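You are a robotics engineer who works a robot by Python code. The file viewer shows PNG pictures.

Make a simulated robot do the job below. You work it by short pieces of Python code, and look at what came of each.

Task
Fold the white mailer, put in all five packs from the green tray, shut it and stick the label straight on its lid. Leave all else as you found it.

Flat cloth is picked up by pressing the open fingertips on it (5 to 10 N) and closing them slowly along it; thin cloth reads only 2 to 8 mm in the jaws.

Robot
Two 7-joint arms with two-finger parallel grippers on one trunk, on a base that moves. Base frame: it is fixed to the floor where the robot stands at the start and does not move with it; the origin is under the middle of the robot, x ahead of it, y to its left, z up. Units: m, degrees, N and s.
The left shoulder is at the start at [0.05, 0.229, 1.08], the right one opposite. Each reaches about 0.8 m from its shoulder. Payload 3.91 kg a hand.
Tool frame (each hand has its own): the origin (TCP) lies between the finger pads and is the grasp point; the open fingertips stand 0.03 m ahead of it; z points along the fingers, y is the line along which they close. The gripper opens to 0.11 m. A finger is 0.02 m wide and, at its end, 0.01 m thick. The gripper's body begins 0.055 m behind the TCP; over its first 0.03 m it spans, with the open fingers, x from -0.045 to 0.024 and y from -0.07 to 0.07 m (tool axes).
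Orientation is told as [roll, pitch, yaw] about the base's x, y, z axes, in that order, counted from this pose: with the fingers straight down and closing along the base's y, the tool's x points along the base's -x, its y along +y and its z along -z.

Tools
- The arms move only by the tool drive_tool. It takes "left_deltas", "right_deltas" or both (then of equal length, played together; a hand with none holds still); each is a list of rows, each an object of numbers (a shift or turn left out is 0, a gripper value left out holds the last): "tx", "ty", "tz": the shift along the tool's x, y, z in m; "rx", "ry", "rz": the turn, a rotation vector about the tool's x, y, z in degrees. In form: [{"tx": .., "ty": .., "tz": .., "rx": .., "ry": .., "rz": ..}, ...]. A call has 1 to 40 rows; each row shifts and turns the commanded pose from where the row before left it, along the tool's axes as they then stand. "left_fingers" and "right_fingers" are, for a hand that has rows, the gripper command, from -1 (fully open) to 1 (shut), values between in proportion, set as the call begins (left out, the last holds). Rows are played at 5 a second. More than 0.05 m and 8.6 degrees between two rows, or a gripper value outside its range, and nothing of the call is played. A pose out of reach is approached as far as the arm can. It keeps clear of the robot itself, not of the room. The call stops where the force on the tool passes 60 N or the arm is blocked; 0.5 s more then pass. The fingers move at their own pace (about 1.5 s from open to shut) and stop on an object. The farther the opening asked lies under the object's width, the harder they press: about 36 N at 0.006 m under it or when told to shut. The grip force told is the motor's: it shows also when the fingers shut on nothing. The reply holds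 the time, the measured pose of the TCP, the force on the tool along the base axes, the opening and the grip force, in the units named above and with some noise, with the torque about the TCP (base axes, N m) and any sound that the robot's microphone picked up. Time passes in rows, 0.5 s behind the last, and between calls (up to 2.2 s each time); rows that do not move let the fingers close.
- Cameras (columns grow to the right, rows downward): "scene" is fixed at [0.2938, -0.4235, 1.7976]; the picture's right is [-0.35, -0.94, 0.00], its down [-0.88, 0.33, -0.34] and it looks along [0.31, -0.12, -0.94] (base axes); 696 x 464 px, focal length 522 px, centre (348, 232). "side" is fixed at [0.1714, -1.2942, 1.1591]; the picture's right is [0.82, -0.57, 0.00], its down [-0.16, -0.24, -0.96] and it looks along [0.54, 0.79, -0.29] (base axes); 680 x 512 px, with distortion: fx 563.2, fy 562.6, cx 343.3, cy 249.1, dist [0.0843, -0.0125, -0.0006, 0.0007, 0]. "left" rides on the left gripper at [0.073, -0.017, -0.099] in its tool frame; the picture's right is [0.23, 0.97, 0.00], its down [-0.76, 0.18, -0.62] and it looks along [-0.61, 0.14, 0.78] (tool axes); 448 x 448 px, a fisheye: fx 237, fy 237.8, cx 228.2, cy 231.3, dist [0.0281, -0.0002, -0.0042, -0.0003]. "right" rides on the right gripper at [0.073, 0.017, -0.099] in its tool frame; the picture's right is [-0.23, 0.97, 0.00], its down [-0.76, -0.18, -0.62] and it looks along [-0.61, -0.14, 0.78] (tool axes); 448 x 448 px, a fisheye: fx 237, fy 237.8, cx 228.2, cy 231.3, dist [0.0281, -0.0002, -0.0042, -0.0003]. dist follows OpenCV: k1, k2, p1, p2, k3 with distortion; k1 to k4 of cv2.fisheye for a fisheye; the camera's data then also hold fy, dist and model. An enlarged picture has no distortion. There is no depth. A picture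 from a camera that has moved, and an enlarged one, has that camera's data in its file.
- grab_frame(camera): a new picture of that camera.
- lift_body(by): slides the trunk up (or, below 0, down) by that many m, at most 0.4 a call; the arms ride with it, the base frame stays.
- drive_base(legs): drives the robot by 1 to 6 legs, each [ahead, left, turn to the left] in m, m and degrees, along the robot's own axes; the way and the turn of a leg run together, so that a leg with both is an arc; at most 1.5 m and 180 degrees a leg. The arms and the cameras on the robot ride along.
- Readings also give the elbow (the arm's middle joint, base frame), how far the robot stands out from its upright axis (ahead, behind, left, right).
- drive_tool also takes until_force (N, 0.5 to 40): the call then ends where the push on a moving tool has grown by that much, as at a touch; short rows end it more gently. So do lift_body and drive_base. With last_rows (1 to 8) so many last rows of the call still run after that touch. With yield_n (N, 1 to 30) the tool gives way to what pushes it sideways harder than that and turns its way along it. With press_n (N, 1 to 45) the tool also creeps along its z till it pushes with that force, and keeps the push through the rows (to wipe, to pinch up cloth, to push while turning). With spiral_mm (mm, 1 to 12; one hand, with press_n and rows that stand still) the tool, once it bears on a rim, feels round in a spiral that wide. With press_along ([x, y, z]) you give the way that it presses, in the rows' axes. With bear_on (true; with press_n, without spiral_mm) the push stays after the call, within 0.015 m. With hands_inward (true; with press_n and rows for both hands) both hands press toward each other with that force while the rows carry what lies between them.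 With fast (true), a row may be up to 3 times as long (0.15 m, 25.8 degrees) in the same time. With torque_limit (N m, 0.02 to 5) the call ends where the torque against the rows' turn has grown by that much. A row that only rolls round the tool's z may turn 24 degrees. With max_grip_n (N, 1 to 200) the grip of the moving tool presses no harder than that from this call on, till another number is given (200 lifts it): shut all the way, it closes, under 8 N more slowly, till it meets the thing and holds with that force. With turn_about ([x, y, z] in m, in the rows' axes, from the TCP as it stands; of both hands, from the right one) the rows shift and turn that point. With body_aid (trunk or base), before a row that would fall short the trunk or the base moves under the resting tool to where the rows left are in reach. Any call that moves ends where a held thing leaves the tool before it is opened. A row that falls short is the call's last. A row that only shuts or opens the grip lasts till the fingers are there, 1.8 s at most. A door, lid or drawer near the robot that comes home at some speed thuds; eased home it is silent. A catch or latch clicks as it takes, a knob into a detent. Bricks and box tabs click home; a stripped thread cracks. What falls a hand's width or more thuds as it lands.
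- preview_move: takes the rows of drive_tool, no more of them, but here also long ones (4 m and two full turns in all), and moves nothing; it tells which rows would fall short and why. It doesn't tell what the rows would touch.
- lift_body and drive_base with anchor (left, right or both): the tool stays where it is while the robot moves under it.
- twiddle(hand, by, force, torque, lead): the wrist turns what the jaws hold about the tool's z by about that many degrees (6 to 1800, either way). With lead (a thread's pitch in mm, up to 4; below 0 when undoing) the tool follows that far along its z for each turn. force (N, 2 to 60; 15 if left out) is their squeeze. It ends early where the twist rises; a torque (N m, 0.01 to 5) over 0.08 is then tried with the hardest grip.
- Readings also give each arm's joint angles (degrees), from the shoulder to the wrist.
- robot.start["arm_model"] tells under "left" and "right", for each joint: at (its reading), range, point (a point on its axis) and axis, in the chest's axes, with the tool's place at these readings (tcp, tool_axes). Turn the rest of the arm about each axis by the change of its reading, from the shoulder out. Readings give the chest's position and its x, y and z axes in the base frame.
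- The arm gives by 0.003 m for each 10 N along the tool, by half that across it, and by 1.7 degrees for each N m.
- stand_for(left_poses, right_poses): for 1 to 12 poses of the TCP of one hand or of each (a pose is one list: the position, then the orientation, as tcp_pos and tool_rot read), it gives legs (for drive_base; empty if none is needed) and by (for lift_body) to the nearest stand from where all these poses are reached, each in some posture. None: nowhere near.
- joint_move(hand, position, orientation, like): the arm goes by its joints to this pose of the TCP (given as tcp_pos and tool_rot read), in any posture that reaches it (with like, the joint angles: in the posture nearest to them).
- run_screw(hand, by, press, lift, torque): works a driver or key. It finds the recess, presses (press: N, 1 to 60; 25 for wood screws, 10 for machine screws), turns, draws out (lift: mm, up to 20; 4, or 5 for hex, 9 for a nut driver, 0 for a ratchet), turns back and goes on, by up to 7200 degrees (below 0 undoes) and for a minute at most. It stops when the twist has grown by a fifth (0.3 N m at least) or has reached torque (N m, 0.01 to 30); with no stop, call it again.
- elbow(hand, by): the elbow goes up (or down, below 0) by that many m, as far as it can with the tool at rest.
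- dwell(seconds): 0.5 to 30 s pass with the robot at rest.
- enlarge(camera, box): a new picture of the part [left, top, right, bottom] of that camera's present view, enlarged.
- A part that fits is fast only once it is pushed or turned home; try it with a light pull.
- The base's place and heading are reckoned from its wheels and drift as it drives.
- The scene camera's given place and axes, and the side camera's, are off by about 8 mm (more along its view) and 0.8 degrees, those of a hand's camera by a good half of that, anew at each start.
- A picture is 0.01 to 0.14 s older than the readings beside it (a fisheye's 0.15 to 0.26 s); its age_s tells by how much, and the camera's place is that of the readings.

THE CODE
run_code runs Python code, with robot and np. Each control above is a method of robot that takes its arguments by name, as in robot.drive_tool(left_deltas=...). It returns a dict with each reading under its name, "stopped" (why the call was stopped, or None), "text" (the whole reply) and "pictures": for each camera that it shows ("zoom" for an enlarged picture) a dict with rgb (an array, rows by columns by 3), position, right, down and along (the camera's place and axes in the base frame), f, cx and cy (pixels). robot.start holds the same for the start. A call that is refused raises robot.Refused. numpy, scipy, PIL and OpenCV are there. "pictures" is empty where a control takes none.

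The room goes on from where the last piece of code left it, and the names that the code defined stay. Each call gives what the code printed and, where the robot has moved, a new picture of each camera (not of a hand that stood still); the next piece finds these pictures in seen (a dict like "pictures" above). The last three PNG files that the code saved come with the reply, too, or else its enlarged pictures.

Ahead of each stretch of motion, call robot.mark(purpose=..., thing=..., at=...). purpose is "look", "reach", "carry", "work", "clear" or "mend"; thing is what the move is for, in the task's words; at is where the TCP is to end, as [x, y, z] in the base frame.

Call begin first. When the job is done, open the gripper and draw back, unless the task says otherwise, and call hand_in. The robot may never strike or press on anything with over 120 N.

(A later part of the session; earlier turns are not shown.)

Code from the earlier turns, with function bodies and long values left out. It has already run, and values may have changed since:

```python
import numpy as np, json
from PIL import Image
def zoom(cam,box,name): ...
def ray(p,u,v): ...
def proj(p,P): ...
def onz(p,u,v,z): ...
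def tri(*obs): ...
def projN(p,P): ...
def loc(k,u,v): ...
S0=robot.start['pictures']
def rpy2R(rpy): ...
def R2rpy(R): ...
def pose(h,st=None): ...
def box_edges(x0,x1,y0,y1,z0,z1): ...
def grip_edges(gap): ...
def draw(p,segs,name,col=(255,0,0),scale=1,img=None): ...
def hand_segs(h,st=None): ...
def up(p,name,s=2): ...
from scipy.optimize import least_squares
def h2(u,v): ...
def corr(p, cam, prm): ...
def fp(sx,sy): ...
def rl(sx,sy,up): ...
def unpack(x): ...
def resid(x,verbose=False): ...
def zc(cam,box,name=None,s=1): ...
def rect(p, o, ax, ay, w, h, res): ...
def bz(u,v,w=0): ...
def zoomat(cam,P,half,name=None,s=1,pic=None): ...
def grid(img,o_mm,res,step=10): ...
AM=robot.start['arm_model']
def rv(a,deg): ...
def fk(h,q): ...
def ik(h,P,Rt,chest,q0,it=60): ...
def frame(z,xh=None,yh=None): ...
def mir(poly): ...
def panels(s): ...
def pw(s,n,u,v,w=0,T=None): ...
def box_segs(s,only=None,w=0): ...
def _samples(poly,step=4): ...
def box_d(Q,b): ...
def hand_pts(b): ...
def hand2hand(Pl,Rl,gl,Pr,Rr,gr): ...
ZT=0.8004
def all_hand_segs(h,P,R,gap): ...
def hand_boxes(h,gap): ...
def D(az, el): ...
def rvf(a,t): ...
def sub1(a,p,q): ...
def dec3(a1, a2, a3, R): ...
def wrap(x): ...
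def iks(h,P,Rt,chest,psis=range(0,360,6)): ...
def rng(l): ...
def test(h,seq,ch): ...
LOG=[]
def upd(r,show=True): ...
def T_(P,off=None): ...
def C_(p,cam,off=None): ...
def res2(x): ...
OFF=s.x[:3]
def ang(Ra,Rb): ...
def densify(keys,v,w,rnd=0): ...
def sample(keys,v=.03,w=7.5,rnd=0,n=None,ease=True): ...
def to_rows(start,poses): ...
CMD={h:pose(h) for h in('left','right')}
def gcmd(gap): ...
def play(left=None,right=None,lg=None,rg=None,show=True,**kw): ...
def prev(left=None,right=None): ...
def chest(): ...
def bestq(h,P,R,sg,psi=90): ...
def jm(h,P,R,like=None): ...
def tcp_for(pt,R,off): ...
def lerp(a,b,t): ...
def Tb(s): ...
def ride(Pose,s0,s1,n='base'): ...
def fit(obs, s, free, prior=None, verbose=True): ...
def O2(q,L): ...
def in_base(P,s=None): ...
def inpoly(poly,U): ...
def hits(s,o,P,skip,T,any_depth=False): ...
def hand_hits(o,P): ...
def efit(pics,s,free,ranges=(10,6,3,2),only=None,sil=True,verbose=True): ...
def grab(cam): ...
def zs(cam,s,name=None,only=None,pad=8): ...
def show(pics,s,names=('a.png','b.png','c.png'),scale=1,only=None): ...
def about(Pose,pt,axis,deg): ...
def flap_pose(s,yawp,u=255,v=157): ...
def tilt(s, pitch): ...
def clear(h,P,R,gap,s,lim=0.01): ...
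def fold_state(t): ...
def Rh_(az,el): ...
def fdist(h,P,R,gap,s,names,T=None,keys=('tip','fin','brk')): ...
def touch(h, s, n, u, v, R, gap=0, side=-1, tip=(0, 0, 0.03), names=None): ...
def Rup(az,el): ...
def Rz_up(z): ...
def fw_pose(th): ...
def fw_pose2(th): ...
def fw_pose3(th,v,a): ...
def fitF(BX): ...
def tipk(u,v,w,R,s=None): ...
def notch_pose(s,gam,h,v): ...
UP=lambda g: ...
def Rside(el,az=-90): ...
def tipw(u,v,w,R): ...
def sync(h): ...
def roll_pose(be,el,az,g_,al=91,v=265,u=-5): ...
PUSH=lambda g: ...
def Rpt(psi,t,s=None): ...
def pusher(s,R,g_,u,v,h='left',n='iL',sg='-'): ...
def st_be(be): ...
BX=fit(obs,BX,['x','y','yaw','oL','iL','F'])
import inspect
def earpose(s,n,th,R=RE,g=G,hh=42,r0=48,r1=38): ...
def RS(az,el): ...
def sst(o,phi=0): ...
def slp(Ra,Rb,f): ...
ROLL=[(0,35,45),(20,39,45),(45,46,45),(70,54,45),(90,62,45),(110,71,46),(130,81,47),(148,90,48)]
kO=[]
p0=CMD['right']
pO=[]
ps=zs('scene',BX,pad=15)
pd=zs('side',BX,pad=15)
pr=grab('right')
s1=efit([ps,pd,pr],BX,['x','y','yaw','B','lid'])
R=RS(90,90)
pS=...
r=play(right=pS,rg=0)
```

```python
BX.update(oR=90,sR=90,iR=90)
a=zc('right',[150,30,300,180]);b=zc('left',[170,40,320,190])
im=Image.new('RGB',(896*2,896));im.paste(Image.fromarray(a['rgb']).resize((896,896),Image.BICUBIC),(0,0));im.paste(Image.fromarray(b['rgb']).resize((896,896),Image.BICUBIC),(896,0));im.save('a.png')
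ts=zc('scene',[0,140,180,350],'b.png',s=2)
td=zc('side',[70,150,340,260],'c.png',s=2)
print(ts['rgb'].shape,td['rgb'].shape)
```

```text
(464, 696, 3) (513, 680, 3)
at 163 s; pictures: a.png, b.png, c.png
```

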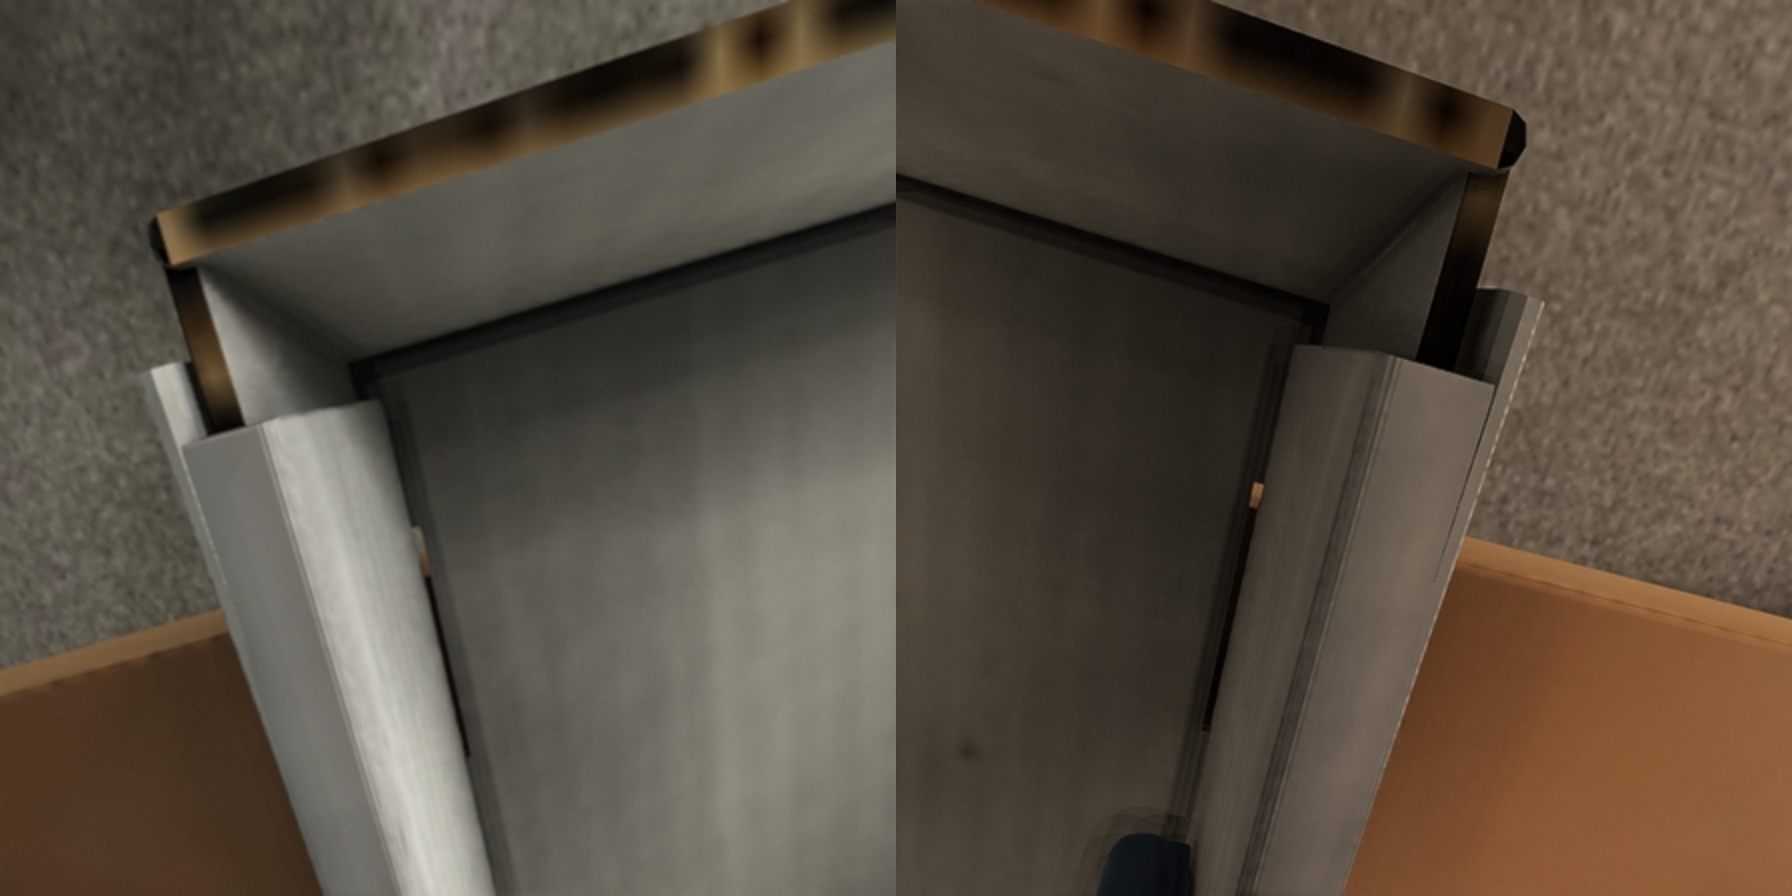

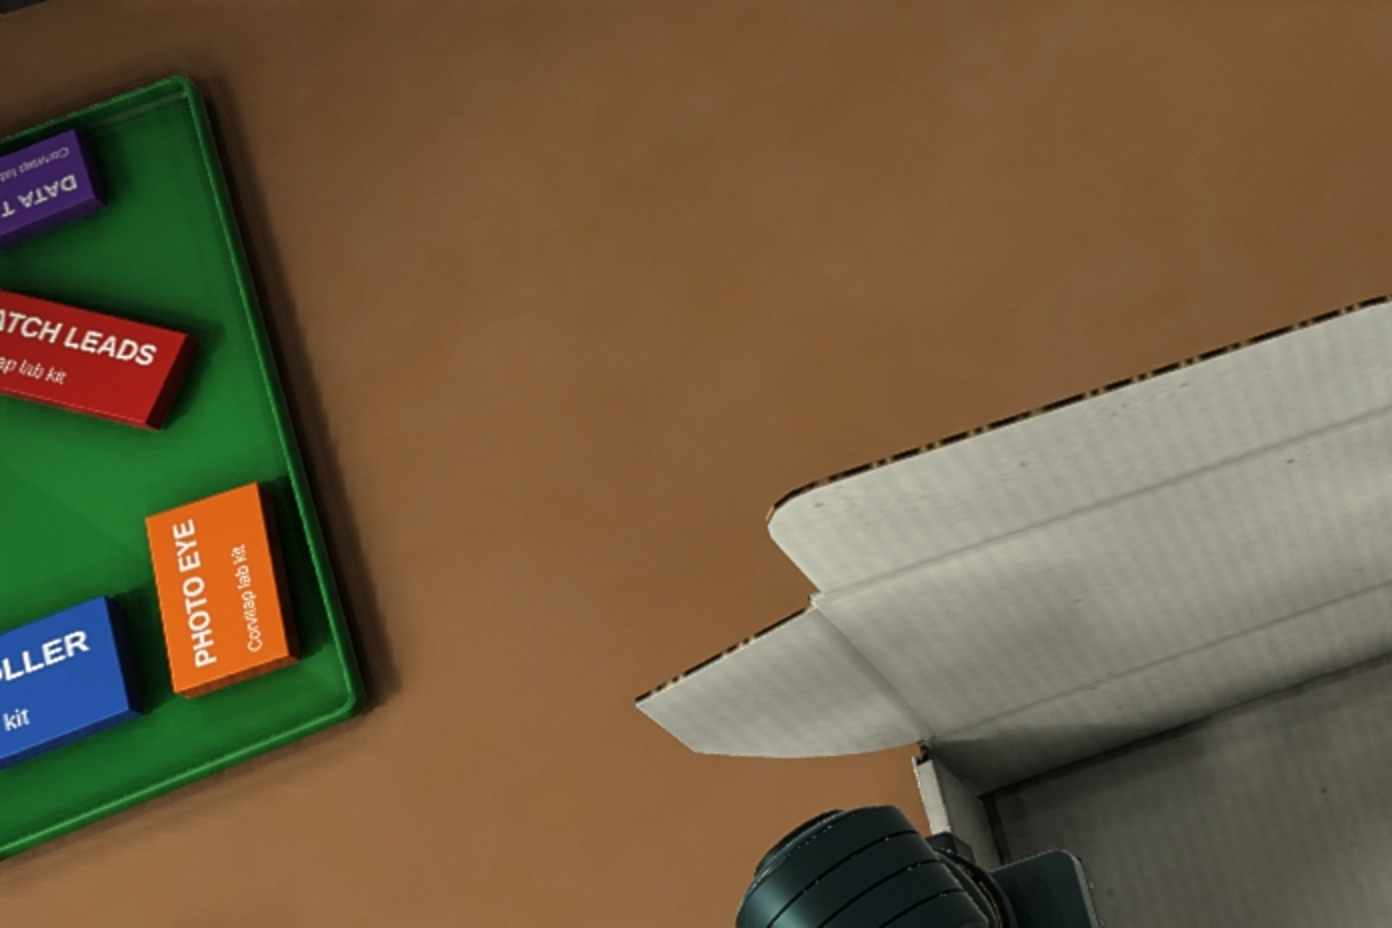

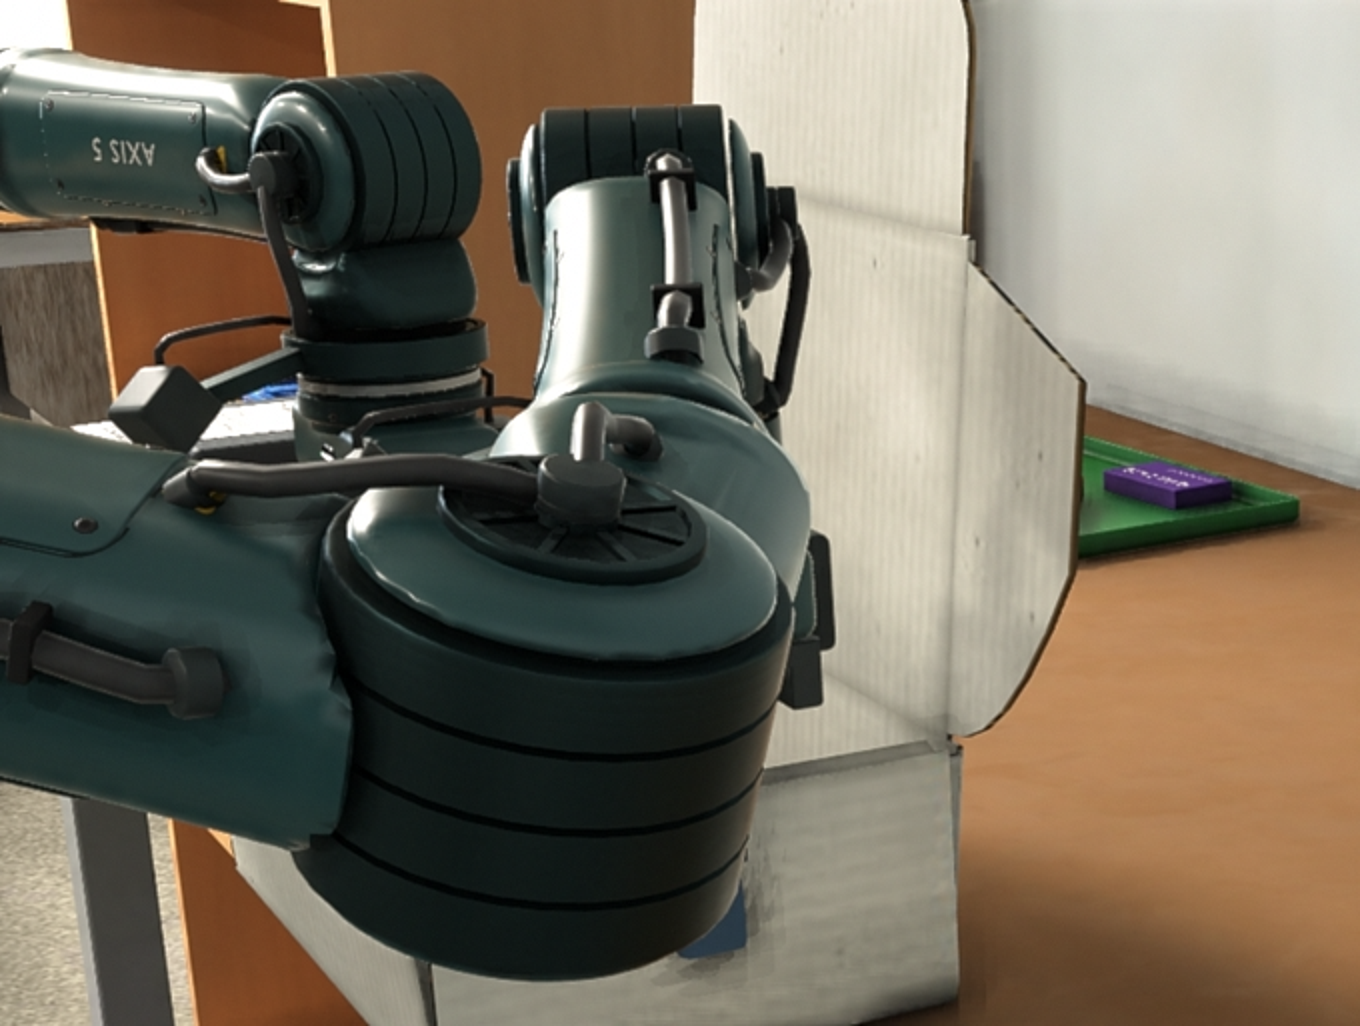

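```python
Ttray=np.array([.87,.12,.815]);Tdisp=np.array([.5,.2,.87])
cand=[]
for i,r in enumerate([robot.start]+LOG):
    for cam,p in r['pictures'].items():
        if cam in('left','right'):
            out=[]
            for Tt in(Ttray,Tdisp):
                d=Tt-np.array(p['position']);a=np.degrees(np.arccos(d@np.array(p['along'])/np.linalg.norm(d)));out+= [round(a),round(np.linalg.norm(d),2)]
            if out[0]<62 or out[2]<62: print(i-1,r.get('t'),cam,out,np.round(p['position'],2))
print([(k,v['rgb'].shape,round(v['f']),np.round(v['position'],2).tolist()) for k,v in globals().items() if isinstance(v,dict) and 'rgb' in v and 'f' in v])
print(OFF)
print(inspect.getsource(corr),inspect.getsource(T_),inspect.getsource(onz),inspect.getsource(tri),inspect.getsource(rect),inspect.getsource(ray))
```

```text
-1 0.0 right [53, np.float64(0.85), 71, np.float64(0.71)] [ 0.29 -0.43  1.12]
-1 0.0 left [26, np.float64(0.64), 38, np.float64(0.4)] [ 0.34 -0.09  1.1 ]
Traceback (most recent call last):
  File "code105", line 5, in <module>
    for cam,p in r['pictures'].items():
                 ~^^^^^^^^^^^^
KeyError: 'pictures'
at 163 s; pictures: none, as the robot has not moved
```

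```python
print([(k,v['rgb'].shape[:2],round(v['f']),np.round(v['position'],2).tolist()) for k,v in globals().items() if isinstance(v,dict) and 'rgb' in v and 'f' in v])
print(OFF)
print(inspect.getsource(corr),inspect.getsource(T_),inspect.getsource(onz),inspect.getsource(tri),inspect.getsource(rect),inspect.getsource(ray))
Image.fromarray(S0['left']['rgb']).resize((1344,1344),Image.BICUBIC).save('a.png')
Image.fromarray(S0['side']['rgb']).crop((60,150,360,260)).resize((1500,550),Image.BICUBIC).save('b.png')
```

```text
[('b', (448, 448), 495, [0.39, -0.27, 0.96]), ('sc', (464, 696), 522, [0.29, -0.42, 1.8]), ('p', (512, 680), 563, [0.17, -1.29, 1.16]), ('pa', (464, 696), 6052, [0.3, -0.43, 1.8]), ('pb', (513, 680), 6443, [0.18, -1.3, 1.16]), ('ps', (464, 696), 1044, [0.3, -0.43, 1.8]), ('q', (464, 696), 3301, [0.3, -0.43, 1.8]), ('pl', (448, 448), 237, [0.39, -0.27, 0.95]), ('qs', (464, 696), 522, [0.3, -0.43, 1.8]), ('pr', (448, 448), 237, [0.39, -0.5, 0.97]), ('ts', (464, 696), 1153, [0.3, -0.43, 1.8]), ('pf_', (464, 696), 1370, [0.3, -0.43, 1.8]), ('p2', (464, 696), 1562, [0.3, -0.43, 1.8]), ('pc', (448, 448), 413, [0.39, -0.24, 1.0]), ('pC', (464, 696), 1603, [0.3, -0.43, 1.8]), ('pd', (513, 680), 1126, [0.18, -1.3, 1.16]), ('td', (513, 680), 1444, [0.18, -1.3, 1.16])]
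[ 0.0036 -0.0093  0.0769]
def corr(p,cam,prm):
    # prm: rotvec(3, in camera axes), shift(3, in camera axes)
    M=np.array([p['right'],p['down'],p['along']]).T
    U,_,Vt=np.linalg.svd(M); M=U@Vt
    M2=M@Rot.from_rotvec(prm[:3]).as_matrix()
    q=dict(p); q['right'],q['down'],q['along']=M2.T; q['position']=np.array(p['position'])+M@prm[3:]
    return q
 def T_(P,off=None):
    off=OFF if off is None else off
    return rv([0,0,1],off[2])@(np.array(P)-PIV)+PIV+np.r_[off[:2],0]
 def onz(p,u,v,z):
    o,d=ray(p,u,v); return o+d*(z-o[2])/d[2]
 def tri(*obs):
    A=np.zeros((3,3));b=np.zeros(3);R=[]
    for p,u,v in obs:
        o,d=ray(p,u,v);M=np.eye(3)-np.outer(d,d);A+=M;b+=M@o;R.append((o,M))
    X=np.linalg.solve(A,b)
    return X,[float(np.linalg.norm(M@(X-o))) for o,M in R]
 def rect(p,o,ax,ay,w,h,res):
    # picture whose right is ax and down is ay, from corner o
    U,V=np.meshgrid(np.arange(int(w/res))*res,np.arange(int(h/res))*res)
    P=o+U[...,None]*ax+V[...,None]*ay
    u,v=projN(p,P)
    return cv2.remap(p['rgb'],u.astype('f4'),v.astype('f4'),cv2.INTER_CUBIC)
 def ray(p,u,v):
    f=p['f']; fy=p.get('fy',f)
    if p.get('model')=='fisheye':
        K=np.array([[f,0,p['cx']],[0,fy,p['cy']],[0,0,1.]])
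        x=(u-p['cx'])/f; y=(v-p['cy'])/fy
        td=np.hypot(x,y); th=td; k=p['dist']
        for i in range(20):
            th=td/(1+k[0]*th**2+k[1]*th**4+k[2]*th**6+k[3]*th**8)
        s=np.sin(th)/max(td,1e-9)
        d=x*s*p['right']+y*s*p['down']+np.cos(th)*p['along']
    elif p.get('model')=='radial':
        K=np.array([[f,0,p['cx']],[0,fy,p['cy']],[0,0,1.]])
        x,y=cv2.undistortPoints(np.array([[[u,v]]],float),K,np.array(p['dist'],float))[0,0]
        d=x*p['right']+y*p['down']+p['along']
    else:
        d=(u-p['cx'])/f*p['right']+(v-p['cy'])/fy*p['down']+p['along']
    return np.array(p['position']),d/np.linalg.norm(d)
at 163 s; pictures: a.png, b.png
```

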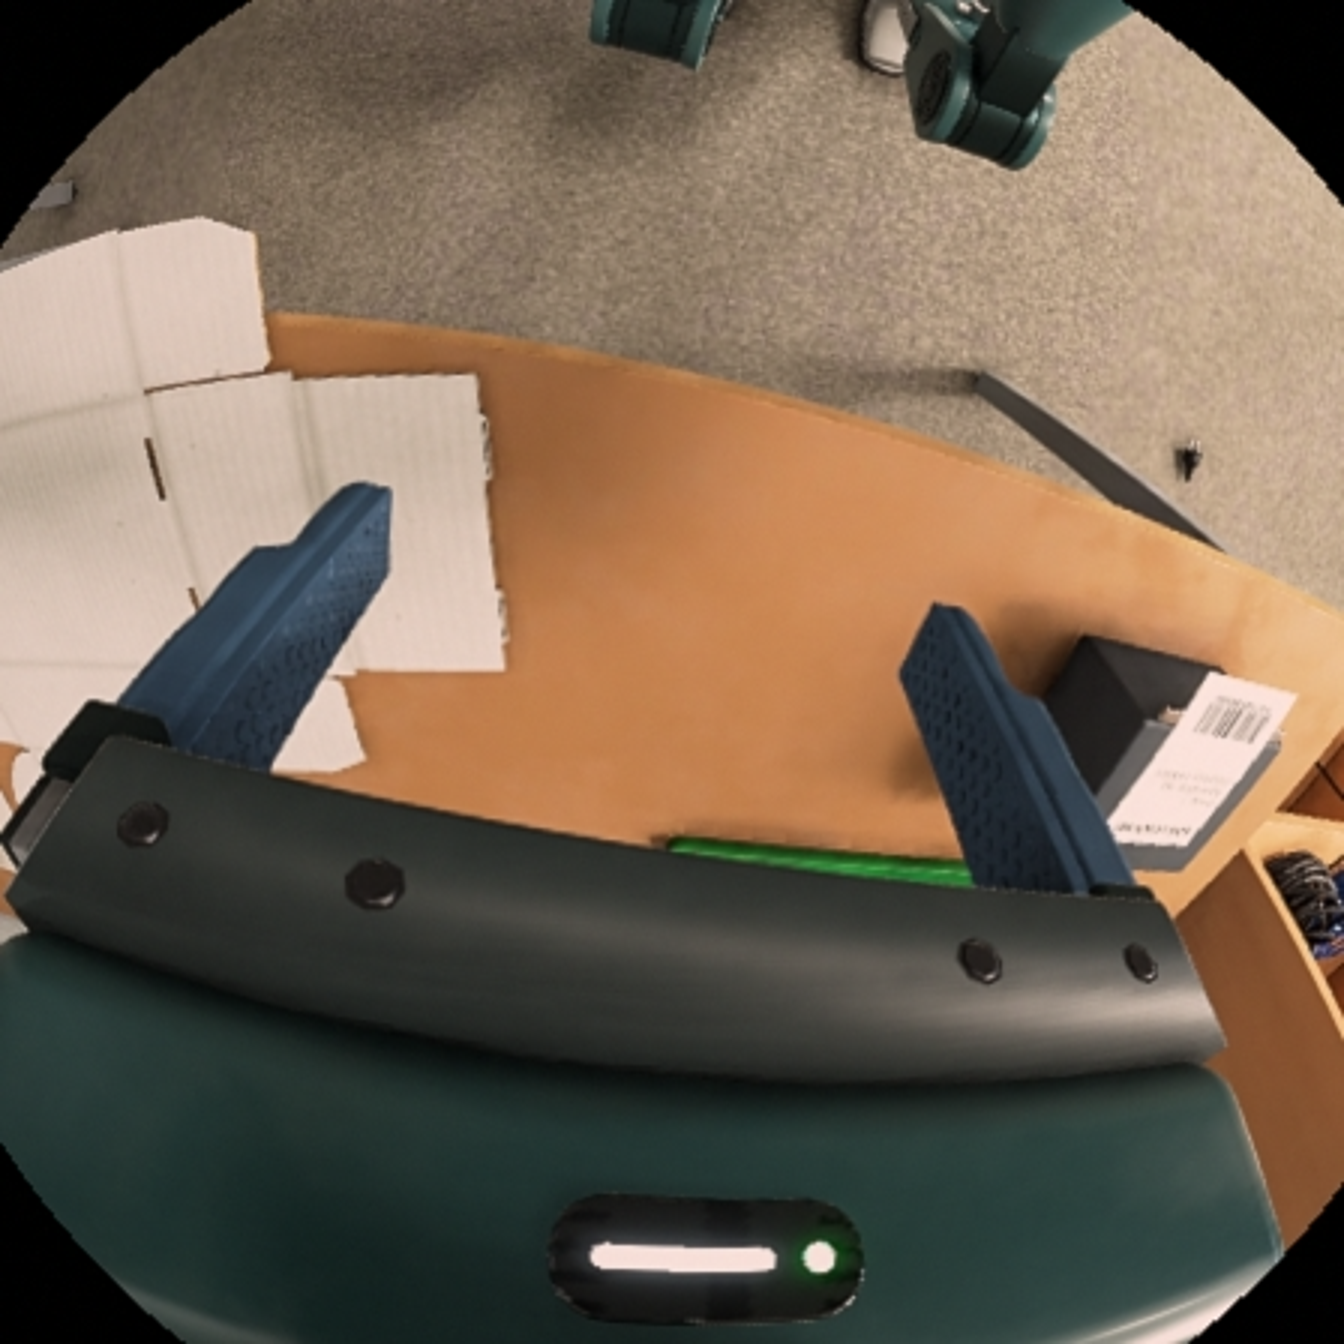

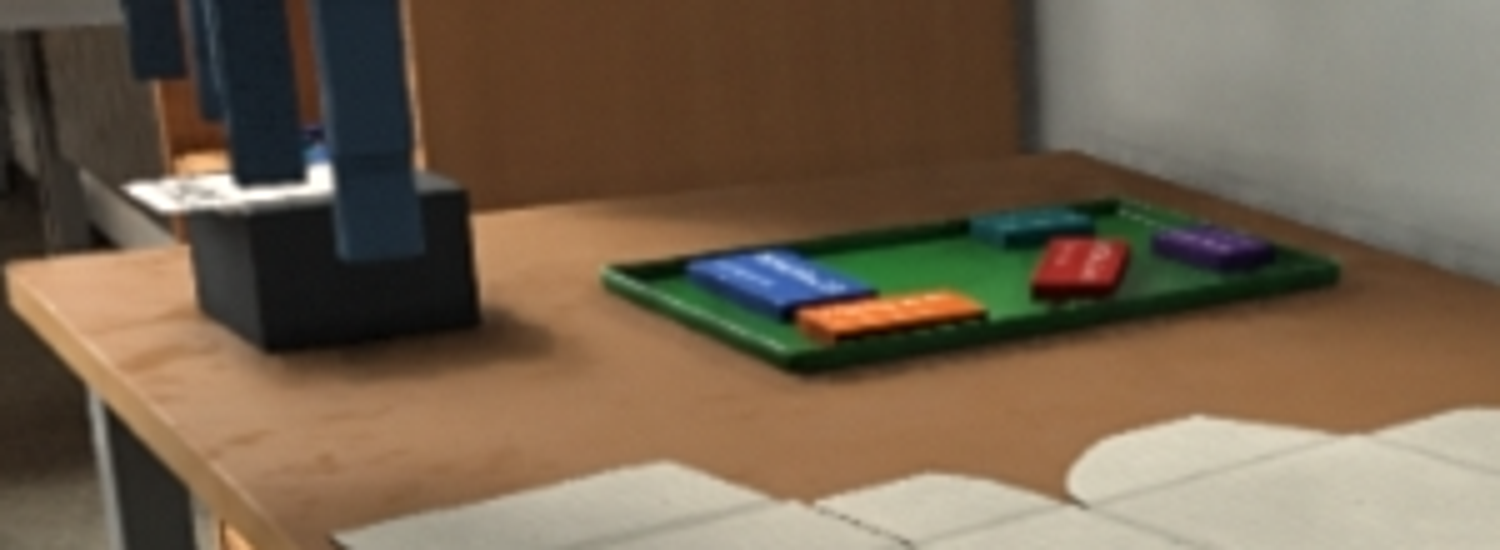

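```python
sd0=C_(S0['side'],'side')
def S_(x,y): return (sd0,(x+.5)/5-.5+60,(y+.5)/5-.5+150)
def Z_(x,y): return (ts,(x+.5)/2-.5,(y+.5)/2-.5)
ZF=ZT+.003
def corner(p,sx,sy,top):
    x,y,yaw,L,W,H=p;Rz=rv([0,0,1],yaw)
    return np.array([x,y,ZF+H*top])+Rz@[sx*L/2,sy*W/2,0]
def fitpack(obs,p0):
    def rs(p):
        o=[]
        for (pic,u,v),k in obs:
            P=corner(p,*k);uu,vv=proj(pic,P);mpp=np.linalg.norm(P-pic['position'])/pic['f']*1000
            o+=[(uu-u)*mpp/max(1,mpp*.5),(vv-v)*mpp/max(1,mpp*.5)]
        return np.r_[o,(p[5]-.018)*100]
    so=least_squares(rs,p0,x_scale=[.001,.001,1,.001,.001,.001]);return so.x,np.round(np.abs(so.fun).max(),1)
# local x = long side
OBSP={'orange':([(Z_(146,520),(1,1,1)),(Z_(258,483),(1,-1,1)),(Z_(289,657),(-1,-1,1)),(Z_(174,693),(-1,1,1)),(Z_(299,659),(-1,-1,0)),(Z_(188,700),(-1,1,0)),(S_(797,310),(-1,1,1)),(S_(953,291),(1,1,1)),(S_(985,309),(1,-1,1)),(S_(829,326),(-1,-1,1))],[.77,.03,-10,.09,.06,.018]),
'blue':([(Z_(106,597),(-1,-1,1)),(Z_(133,710),(-1,1,1)),(Z_(145,713),(-1,1,0)),(S_(686,260),(1,1,1)),(S_(787,249),(1,-1,1)),(S_(877,287),(-1,-1,1)),(S_(781,300),(-1,1,1)),(S_(781,318),(-1,1,0))],[.76,.15,90,.11,.06,.018]),
'red':([(Z_(187,334),(-1,-1,1)),(Z_(150,424),(-1,1,1)),(Z_(196,340),(-1,-1,0)),(Z_(162,430),(-1,1,0)),(S_(1049,238),(1,1,1)),(S_(1130,240),(1,-1,1)),(S_(1114,281),(-1,-1,1)),(S_(1033,279),(-1,1,1)),(S_(1033,297),(-1,1,0))],[.9,.08,60,.11,.05,.018]),
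'purple':([(Z_(74,130),(-1,-1,1)),(Z_(94,198),(-1,1,1)),(Z_(106,206),(-1,1,0)),(S_(1153,232),(1,1,1)),(S_(1208,226),(1,-1,1)),(S_(1272,246),(-1,-1,1)),(S_(1219,253),(-1,1,1)),(S_(1219,271),(-1,1,0))],[1.0,.08,90,.08,.04,.018]),
'teal':([(S_(970,217),(-1,1,1)),(S_(1057,208),(1,1,1)),(S_(1095,218),(1,-1,1)),(S_(1006,228),(-1,-1,1)),(S_(1006,246),(-1,-1,0))],[.95,.2,0,.07,.04,.018])}
PK={}
for k,(o,p0) in OBSP.items():
    PK[k],e=fitpack(o,p0);print(k,np.round(PK[k],4),e)
print('tray',[np.round(onz(*o,ZT+.015),3) for o in(Z_(183,75),Z_(360,712),S_(602,270),S_(793,355),S_(1338,262),S_(1120,200))])
l0=C_(S0['left'],'left')
def L0(x,y):
    p=dict(l0);p['position']=T_(l0['position']);return (p,(x+.5)/3-.5,(y+.5)/3-.5)
print('disp base',[np.round(onz(*o,ZT),3) for o in(S_(197,312),S_(266,352),S_(479,325),L0(1086,636))])
print('label',tri(S_(126,186),L0(1297,694)),tri(S_(165,212),L0(1212,672)))
```

```text
orange [ 0.7539  0.0274 -0.9974  0.0837  0.0492  0.0135] 2.4
blue [ 0.7368  0.1328 91.856   0.1213  0.0548  0.0142] 4.4
red [ 0.8928  0.0836 58.3727  0.1178  0.0446  0.0121] 3.9
purple [ 0.981   0.0883 93.8656  0.0697  0.0378  0.0129] 2.3
teal [0.9286 0.2154 2.2644 0.0601 0.0444 0.01  ] 0.9
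tray [array([1.015, 0.002, 0.815]), array([ 0.676, -0.022,  0.815]), array([0.663, 0.206, 0.815]), array([ 0.677, -0.027,  0.815]), array([1.011, 0.003, 0.815]), array([0.994, 0.225, 0.815])]
disp base [array([0.473, 0.285, 0.8  ]), array([0.482, 0.177, 0.8  ]), array([0.587, 0.178, 0.8  ]), array([0.48 , 0.163, 0.8  ])]
label (array([0.44  , 0.247 , 0.8775]), [0.0010615780665830308, 0.0010615780665830428]) (array([0.4442, 0.1778, 0.8758]), [0.0004237847005048822, 0.0004237847005048011])
at 163 s; pictures: none, as the robot has not moved
```

```python
def pl6(P,R): return [float(x) for x in np.r_[P,R2rpy(R)]]
print(np.array(AM['left']['tcp'])-np.array(AM['left']['point'][5]), np.linalg.norm(np.array(AM['left']['tcp'])-np.array(AM['left']['point'][5])), AM['left']['point'][1], iks.left.max())
for el in(90,75,60,45):
    P=np.array([.981,.088,.808])-D(0,el)*.03
    r_s=robot.stand_for(left_poses=[pl6(P,Rup(0,el))])
    print(el,r_s['text'])
for x in(.7,.8,.85,.9,.95,1.0,1.05):
    r_s=robot.stand_for(left_poses=[pl6([x,-.16,.86],Rup(0,70))],right_poses=[pl6([x,-.62,.86],Rup(0,70))])
    print(x,r_s['text'])
```

```text
[ 0.    0.   -0.19] 0.19 [0.05, 0.229, 0.0] 0.6112837095999836
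90 legs: [[0.225, 0.45, 0.0], [0.0, 0.0, -90.0]]
by: -0.2
75 legs: [[0.15, 0.375, 0.0], [0.0, 0.0, -60.0]]
by: 0.0
60 legs: [[0.15, 0.3, 0.0], [0.0, 0.0, -60.0]]
by: 0.0
45 legs: [[0.15, 0.225, 0.0], [0.0, 0.0, -30.0]]
by: -0.1
0.7 legs: [[0.075, 0.0, 0.0]]
by: 0.0
0.8 legs: [[0.225, 0.15, 0.0]]
by: 0.0
0.85 legs: [[0.225, 0.15, 0.0]]
by: 0.0
0.9 legs: [[0.225, 0.15, 0.0]]
by: 0.0
0.95 legs: None
by: None
1.0 legs: None
by: None
1.05 legs: None
by: None
at 163 s; pictures: scene, side
```

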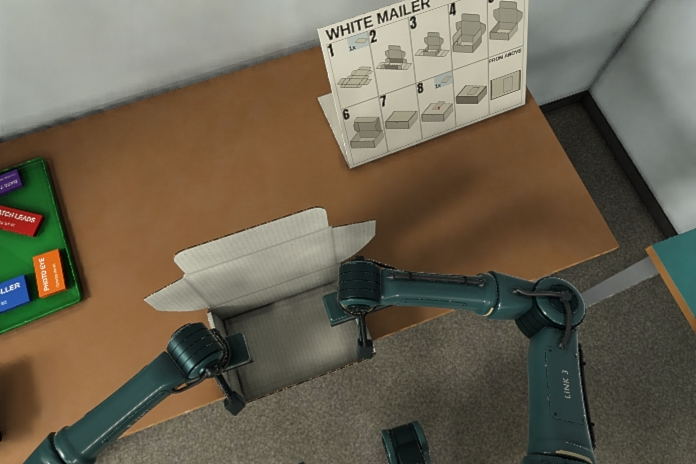

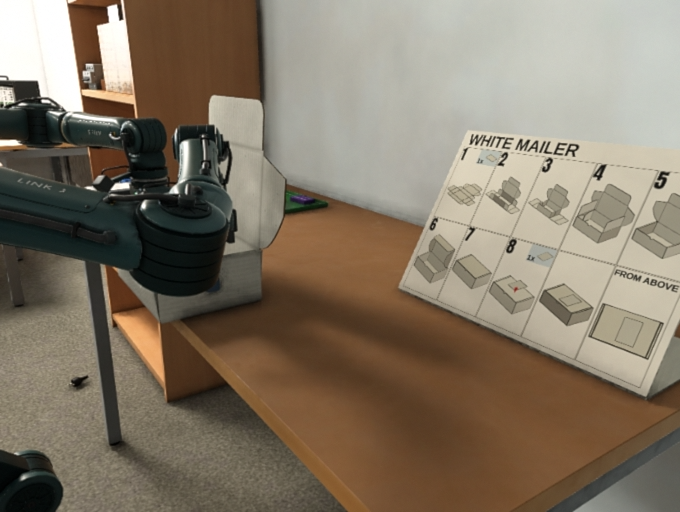

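```python
def rel(P,R,b,yaw):
    Rz=rv([0,0,1],-yaw);return Rz@(np.array(P)-np.r_[b,0]),Rz@R
Bn=np.array([.21,-.115]);Hn=-20
seq=[]
for k,el,az in(('orange',90,0),('blue',90,90),('blue',90,-90),('red',80,58-180),('red',80,58),('purple',65,0),('teal',70,2)):
    p=PK[k]
    if k in('purple','teal'): R=Rup(az,el)
    else: R=frame([0,0,-1],xh=D(az,0))
    P=np.array([p[0],p[1],.808])-R[:,2]*.03
    seq.append((k+str(az),*rel(P,R,Bn,Hn)))
seq.append(('label',*rel([.43,.212,.877],frame([1,0,0],xh=[0,1,0]),Bn,Hn)))
seq.append(('label2',*rel([.43,.212,.877],frame([1,0,0],xh=[0,-1,0]),Bn,Hn)))
test('left',seq,[0,0,1.08])
```

```text
orange0  | q6+ [[36, 126]] [71, 60, -75, 99, -99, 90, 58] | q6- [[36, 126]] [71, 60, -75, 99, 81, -90, -122]
blue90   | q6+ [[24, 126]] [51, 75, -54, 104, -99, 90, 136] | q6- [[24, 126]] [51, 75, -54, 104, 81, -90, -44]
blue-90  | q6+ [[24, 126]] [51, 75, -54, 104, -99, 90, -44] | q6- [[24, 126]] [51, 75, -54, 104, 81, -90, 136]
red-122  | q6+ [[48, 162]] [79, 47, -79, 55, -98, 88, -94] | q6- [[48, 180]] [79, 47, -79, 55, 82, -88, 86]
red58    | q6+ [[48, 162]] [79, 47, -79, 55, -98, 88, 86] | q6- [[48, 180]] [79, 47, -79, 55, 82, -88, -94]
purple0  | q6+ [[48, 156]] [76, 47, -78, 56, -111, 64, 31] | q6- [[48, 156]] [76, 47, -78, 56, 69, -64, -149]
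teal2    | q6+ [[6, 162]] [69, 64, -69, 64, -106, 69, 22] | q6- [[30, 138], [180, 180]] [69, 64, -69, 64, 74, -69, -158]
label    | none | none
label2   | none | none
at 163 s; pictures: none, as the robot has not moved
```

```python
Pl0,Rl0=pose('left');Pr0,Rr0=pose('right')
Pl0=Pl0-[0,0,.001]
BX0=dict(BX)
GR={h:(panels(BX)['base'][0].T@(P-panels(BX)['base'][1]),panels(BX)['base'][0].T@R) for h,(P,R) in(('left',(Pl0,Rl0)),('right',(Pr0,Rr0)))}
d=np.array([-.02,0,.028])
robot.mark(purpose='carry',thing='mailer',at=[.62,-.135,.862])
r=play(left=[(Pl0+d*f*[f,1,1],Rl0) for f in(.2,.6,.9,1,1,1)],right=[(Pr0+d*f*[f,1,1],Rr0) for f in(.2,.6,.9,1,1,1)])
print(r.get('left_mean force'),r.get('right_mean force'),r['robot x, y, heading'])
b0=np.array(r['robot x, y, heading'])
th=Hn-b0[2];dd=rv([0,0,1],-b0[2]-th/2)@np.r_[Bn-b0[:2],0]/np.sinc(np.radians(th)/2/np.pi)
print(dd,th)
r=upd(robot.drive_base(legs=[[float(dd[0]),float(dd[1]),float(th)]]))
print(r['robot x, y, heading'],r['stands out'],r['chest position'])
```

```text
t 163.8 stopped: None
  left [0.442, -0.2562, 0.886] [0.0, 0.0, -0.5] F [1.3, 2.4, -1.2] M [0.08, -0.1, 0.16] gap 0.0088 33.2 q [86.0, 40.5, -85.4, 113.0, -92.1, 92.9, -108.3]
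  right [0.4498, -0.5051, 0.8931] [-0.2, -0.5, -0.4] F [-1.9, -2.8, -0.4] M [0.0, 0.15, 0.09] gap 0.0085 37.0 q [76.9, 34.4, -73.3, 109.9, 82.3, -102.4, 73.7]
  > left joints allow a turn about the tool's z of: [60.0, -280.0]
  > right joints allow a turn about the tool's z of: [100.0, -240.0]
  err left [ 2.3 -1.  -3.1] 0.2
  err right [ 2.   0.6 -1.5] 0.1
[0.77, 2.67, -0.96] [-1.56, -3.15, 0.33] [0.035, -0.3912, 0.3]
[0.1258 0.3037 0.    ] -20.3
t 167.1 stopped: None
  left [0.6416, -0.1312, 0.8864] [-0.1, -0.1, -20.9] F [1.6, 1.1, -1.3] M [0.06, -0.13, 0.16] gap 0.0088 34.6 q [85.9, 40.5, -85.5, 113.0, -92.2, 92.9, -108.4]
  right [0.5629, -0.3677, 0.8945] [-0.3, -0.4, -21.0] F [-1.6, -2.6, -1.7] M [0.07, 0.12, 0.13] gap 0.0085 36.0 q [76.8, 34.4, -73.3, 109.9, 82.3, -102.4, 73.7]
[0.2111, -0.1151, -20.3] [0.461, 0.295, 0.475, 0.453] [0.2122, -0.1169, 1.0781]
at 167 s; pictures: scene, right, left, side
```

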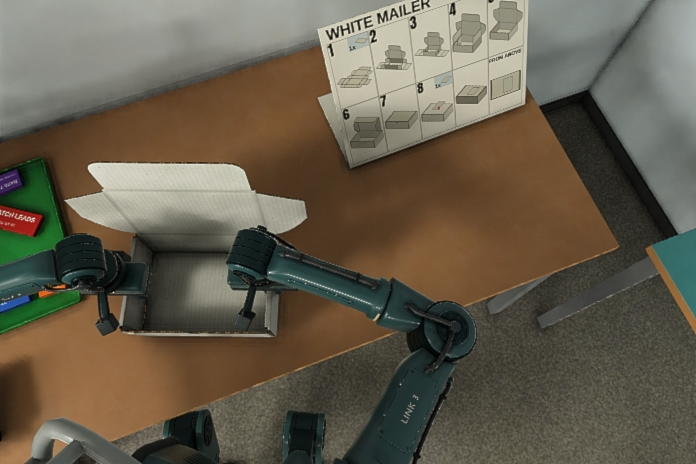

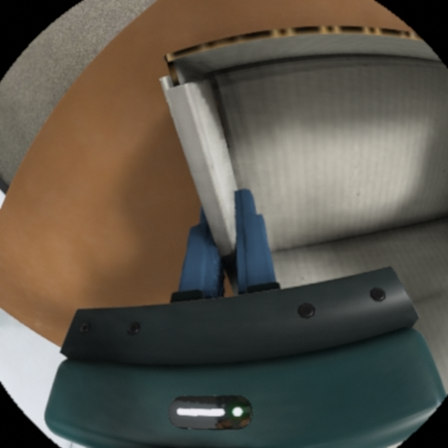

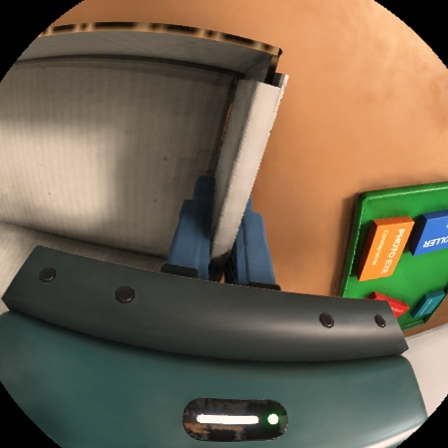

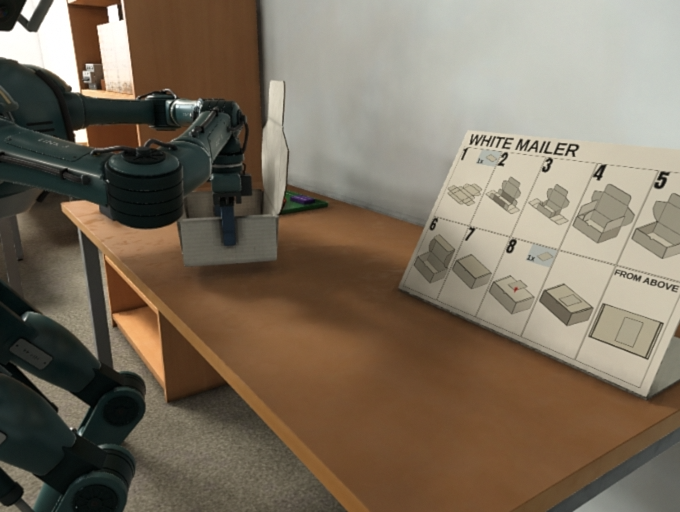

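```python
def box_from_hands(s):
    Pl_,Rl_=pose('left');Pr_,Rr_=pose('right')
    gl,gr=GR['left'][0],GR['right'][0]
    yaw=np.degrees(np.arctan2(*(Pl_-Pr_)[[1,0]])-np.arctan2(*(gl-gr)[[1,0]]))
    cen=(Pl_+Pr_)/2-rv([0,0,1],yaw)@(gl+gr)/2
    t=dict(s);t.update(x=cen[0],y=cen[1],z=cen[2],yaw=yaw);return t
sp=box_from_hands(BX);print({k:round(sp[k],4) for k in('x','y','z','yaw')})
ps=zs('scene',sp,pad=15); pd=zs('side',sp,pad=15)
sm=efit([ps,pd],sp,['x','y','z','yaw','pitch','B','lid'],ranges=(16,10,6,3,2))
show([ps,pd],sm)
PL1=grab('left');PL1z=zc('left',[300,160,448,340],'c.png',s=2)
```

```text
{'x': np.float64(0.6095), 'y': np.float64(-0.2536), 'z': np.float64(0.8285), 'yaw': np.float64(-20.9353)}
{'x': (0.6038, 0.3), 'y': (-0.262, 0.2), 'z': (0.828, 0.3), 'yaw': (-20.7, 0.1), 'pitch': (0.8, 0.2), 'B': (85.8, 0.3), 'lid': (-1.9, 0.3)} n 537 med 0.75
at 167 s; pictures: a.png, b.png, c.png
```

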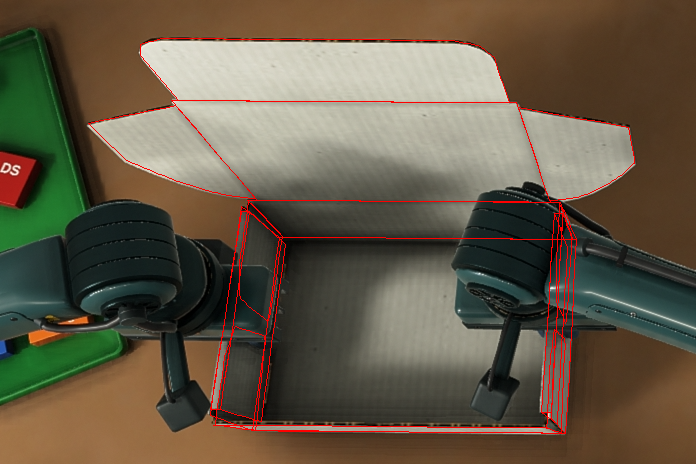

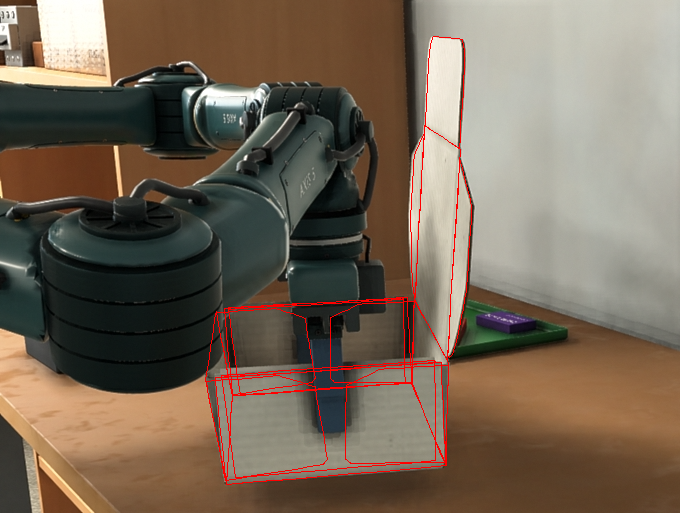

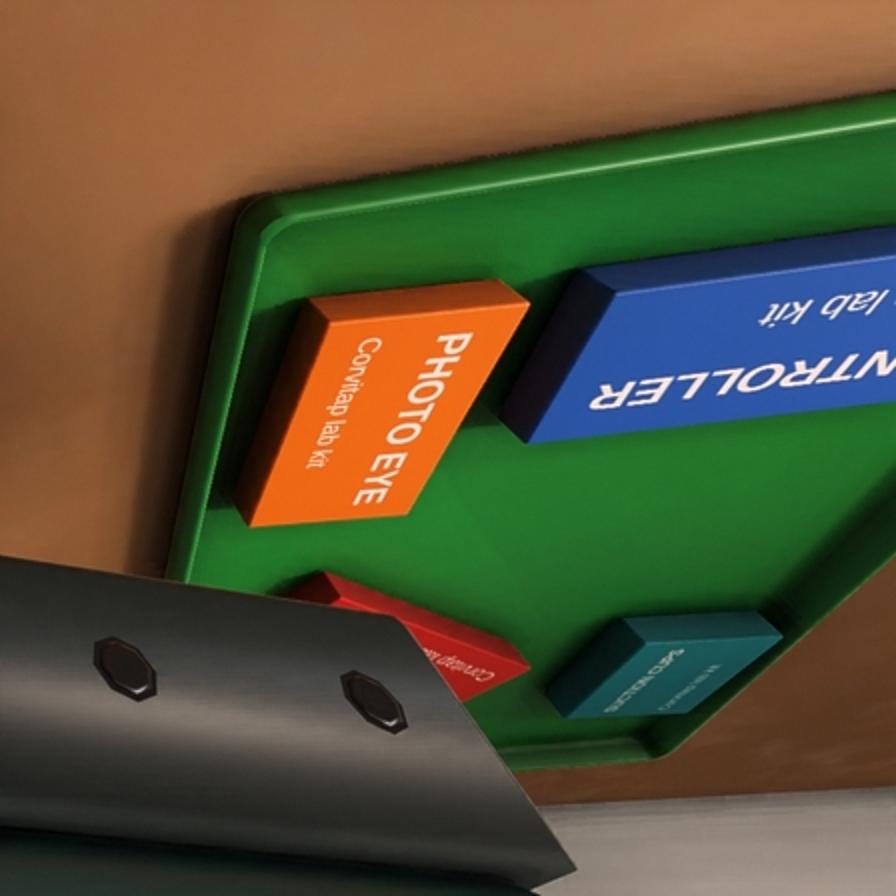

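```python
tsz=zc('scene',[0,155,90,245],'a.png',s=2)
tdz=zc('side',[270,175,340,225],'b.png',s=2)
```

```text
at 167 s; pictures: a.png, b.png
```

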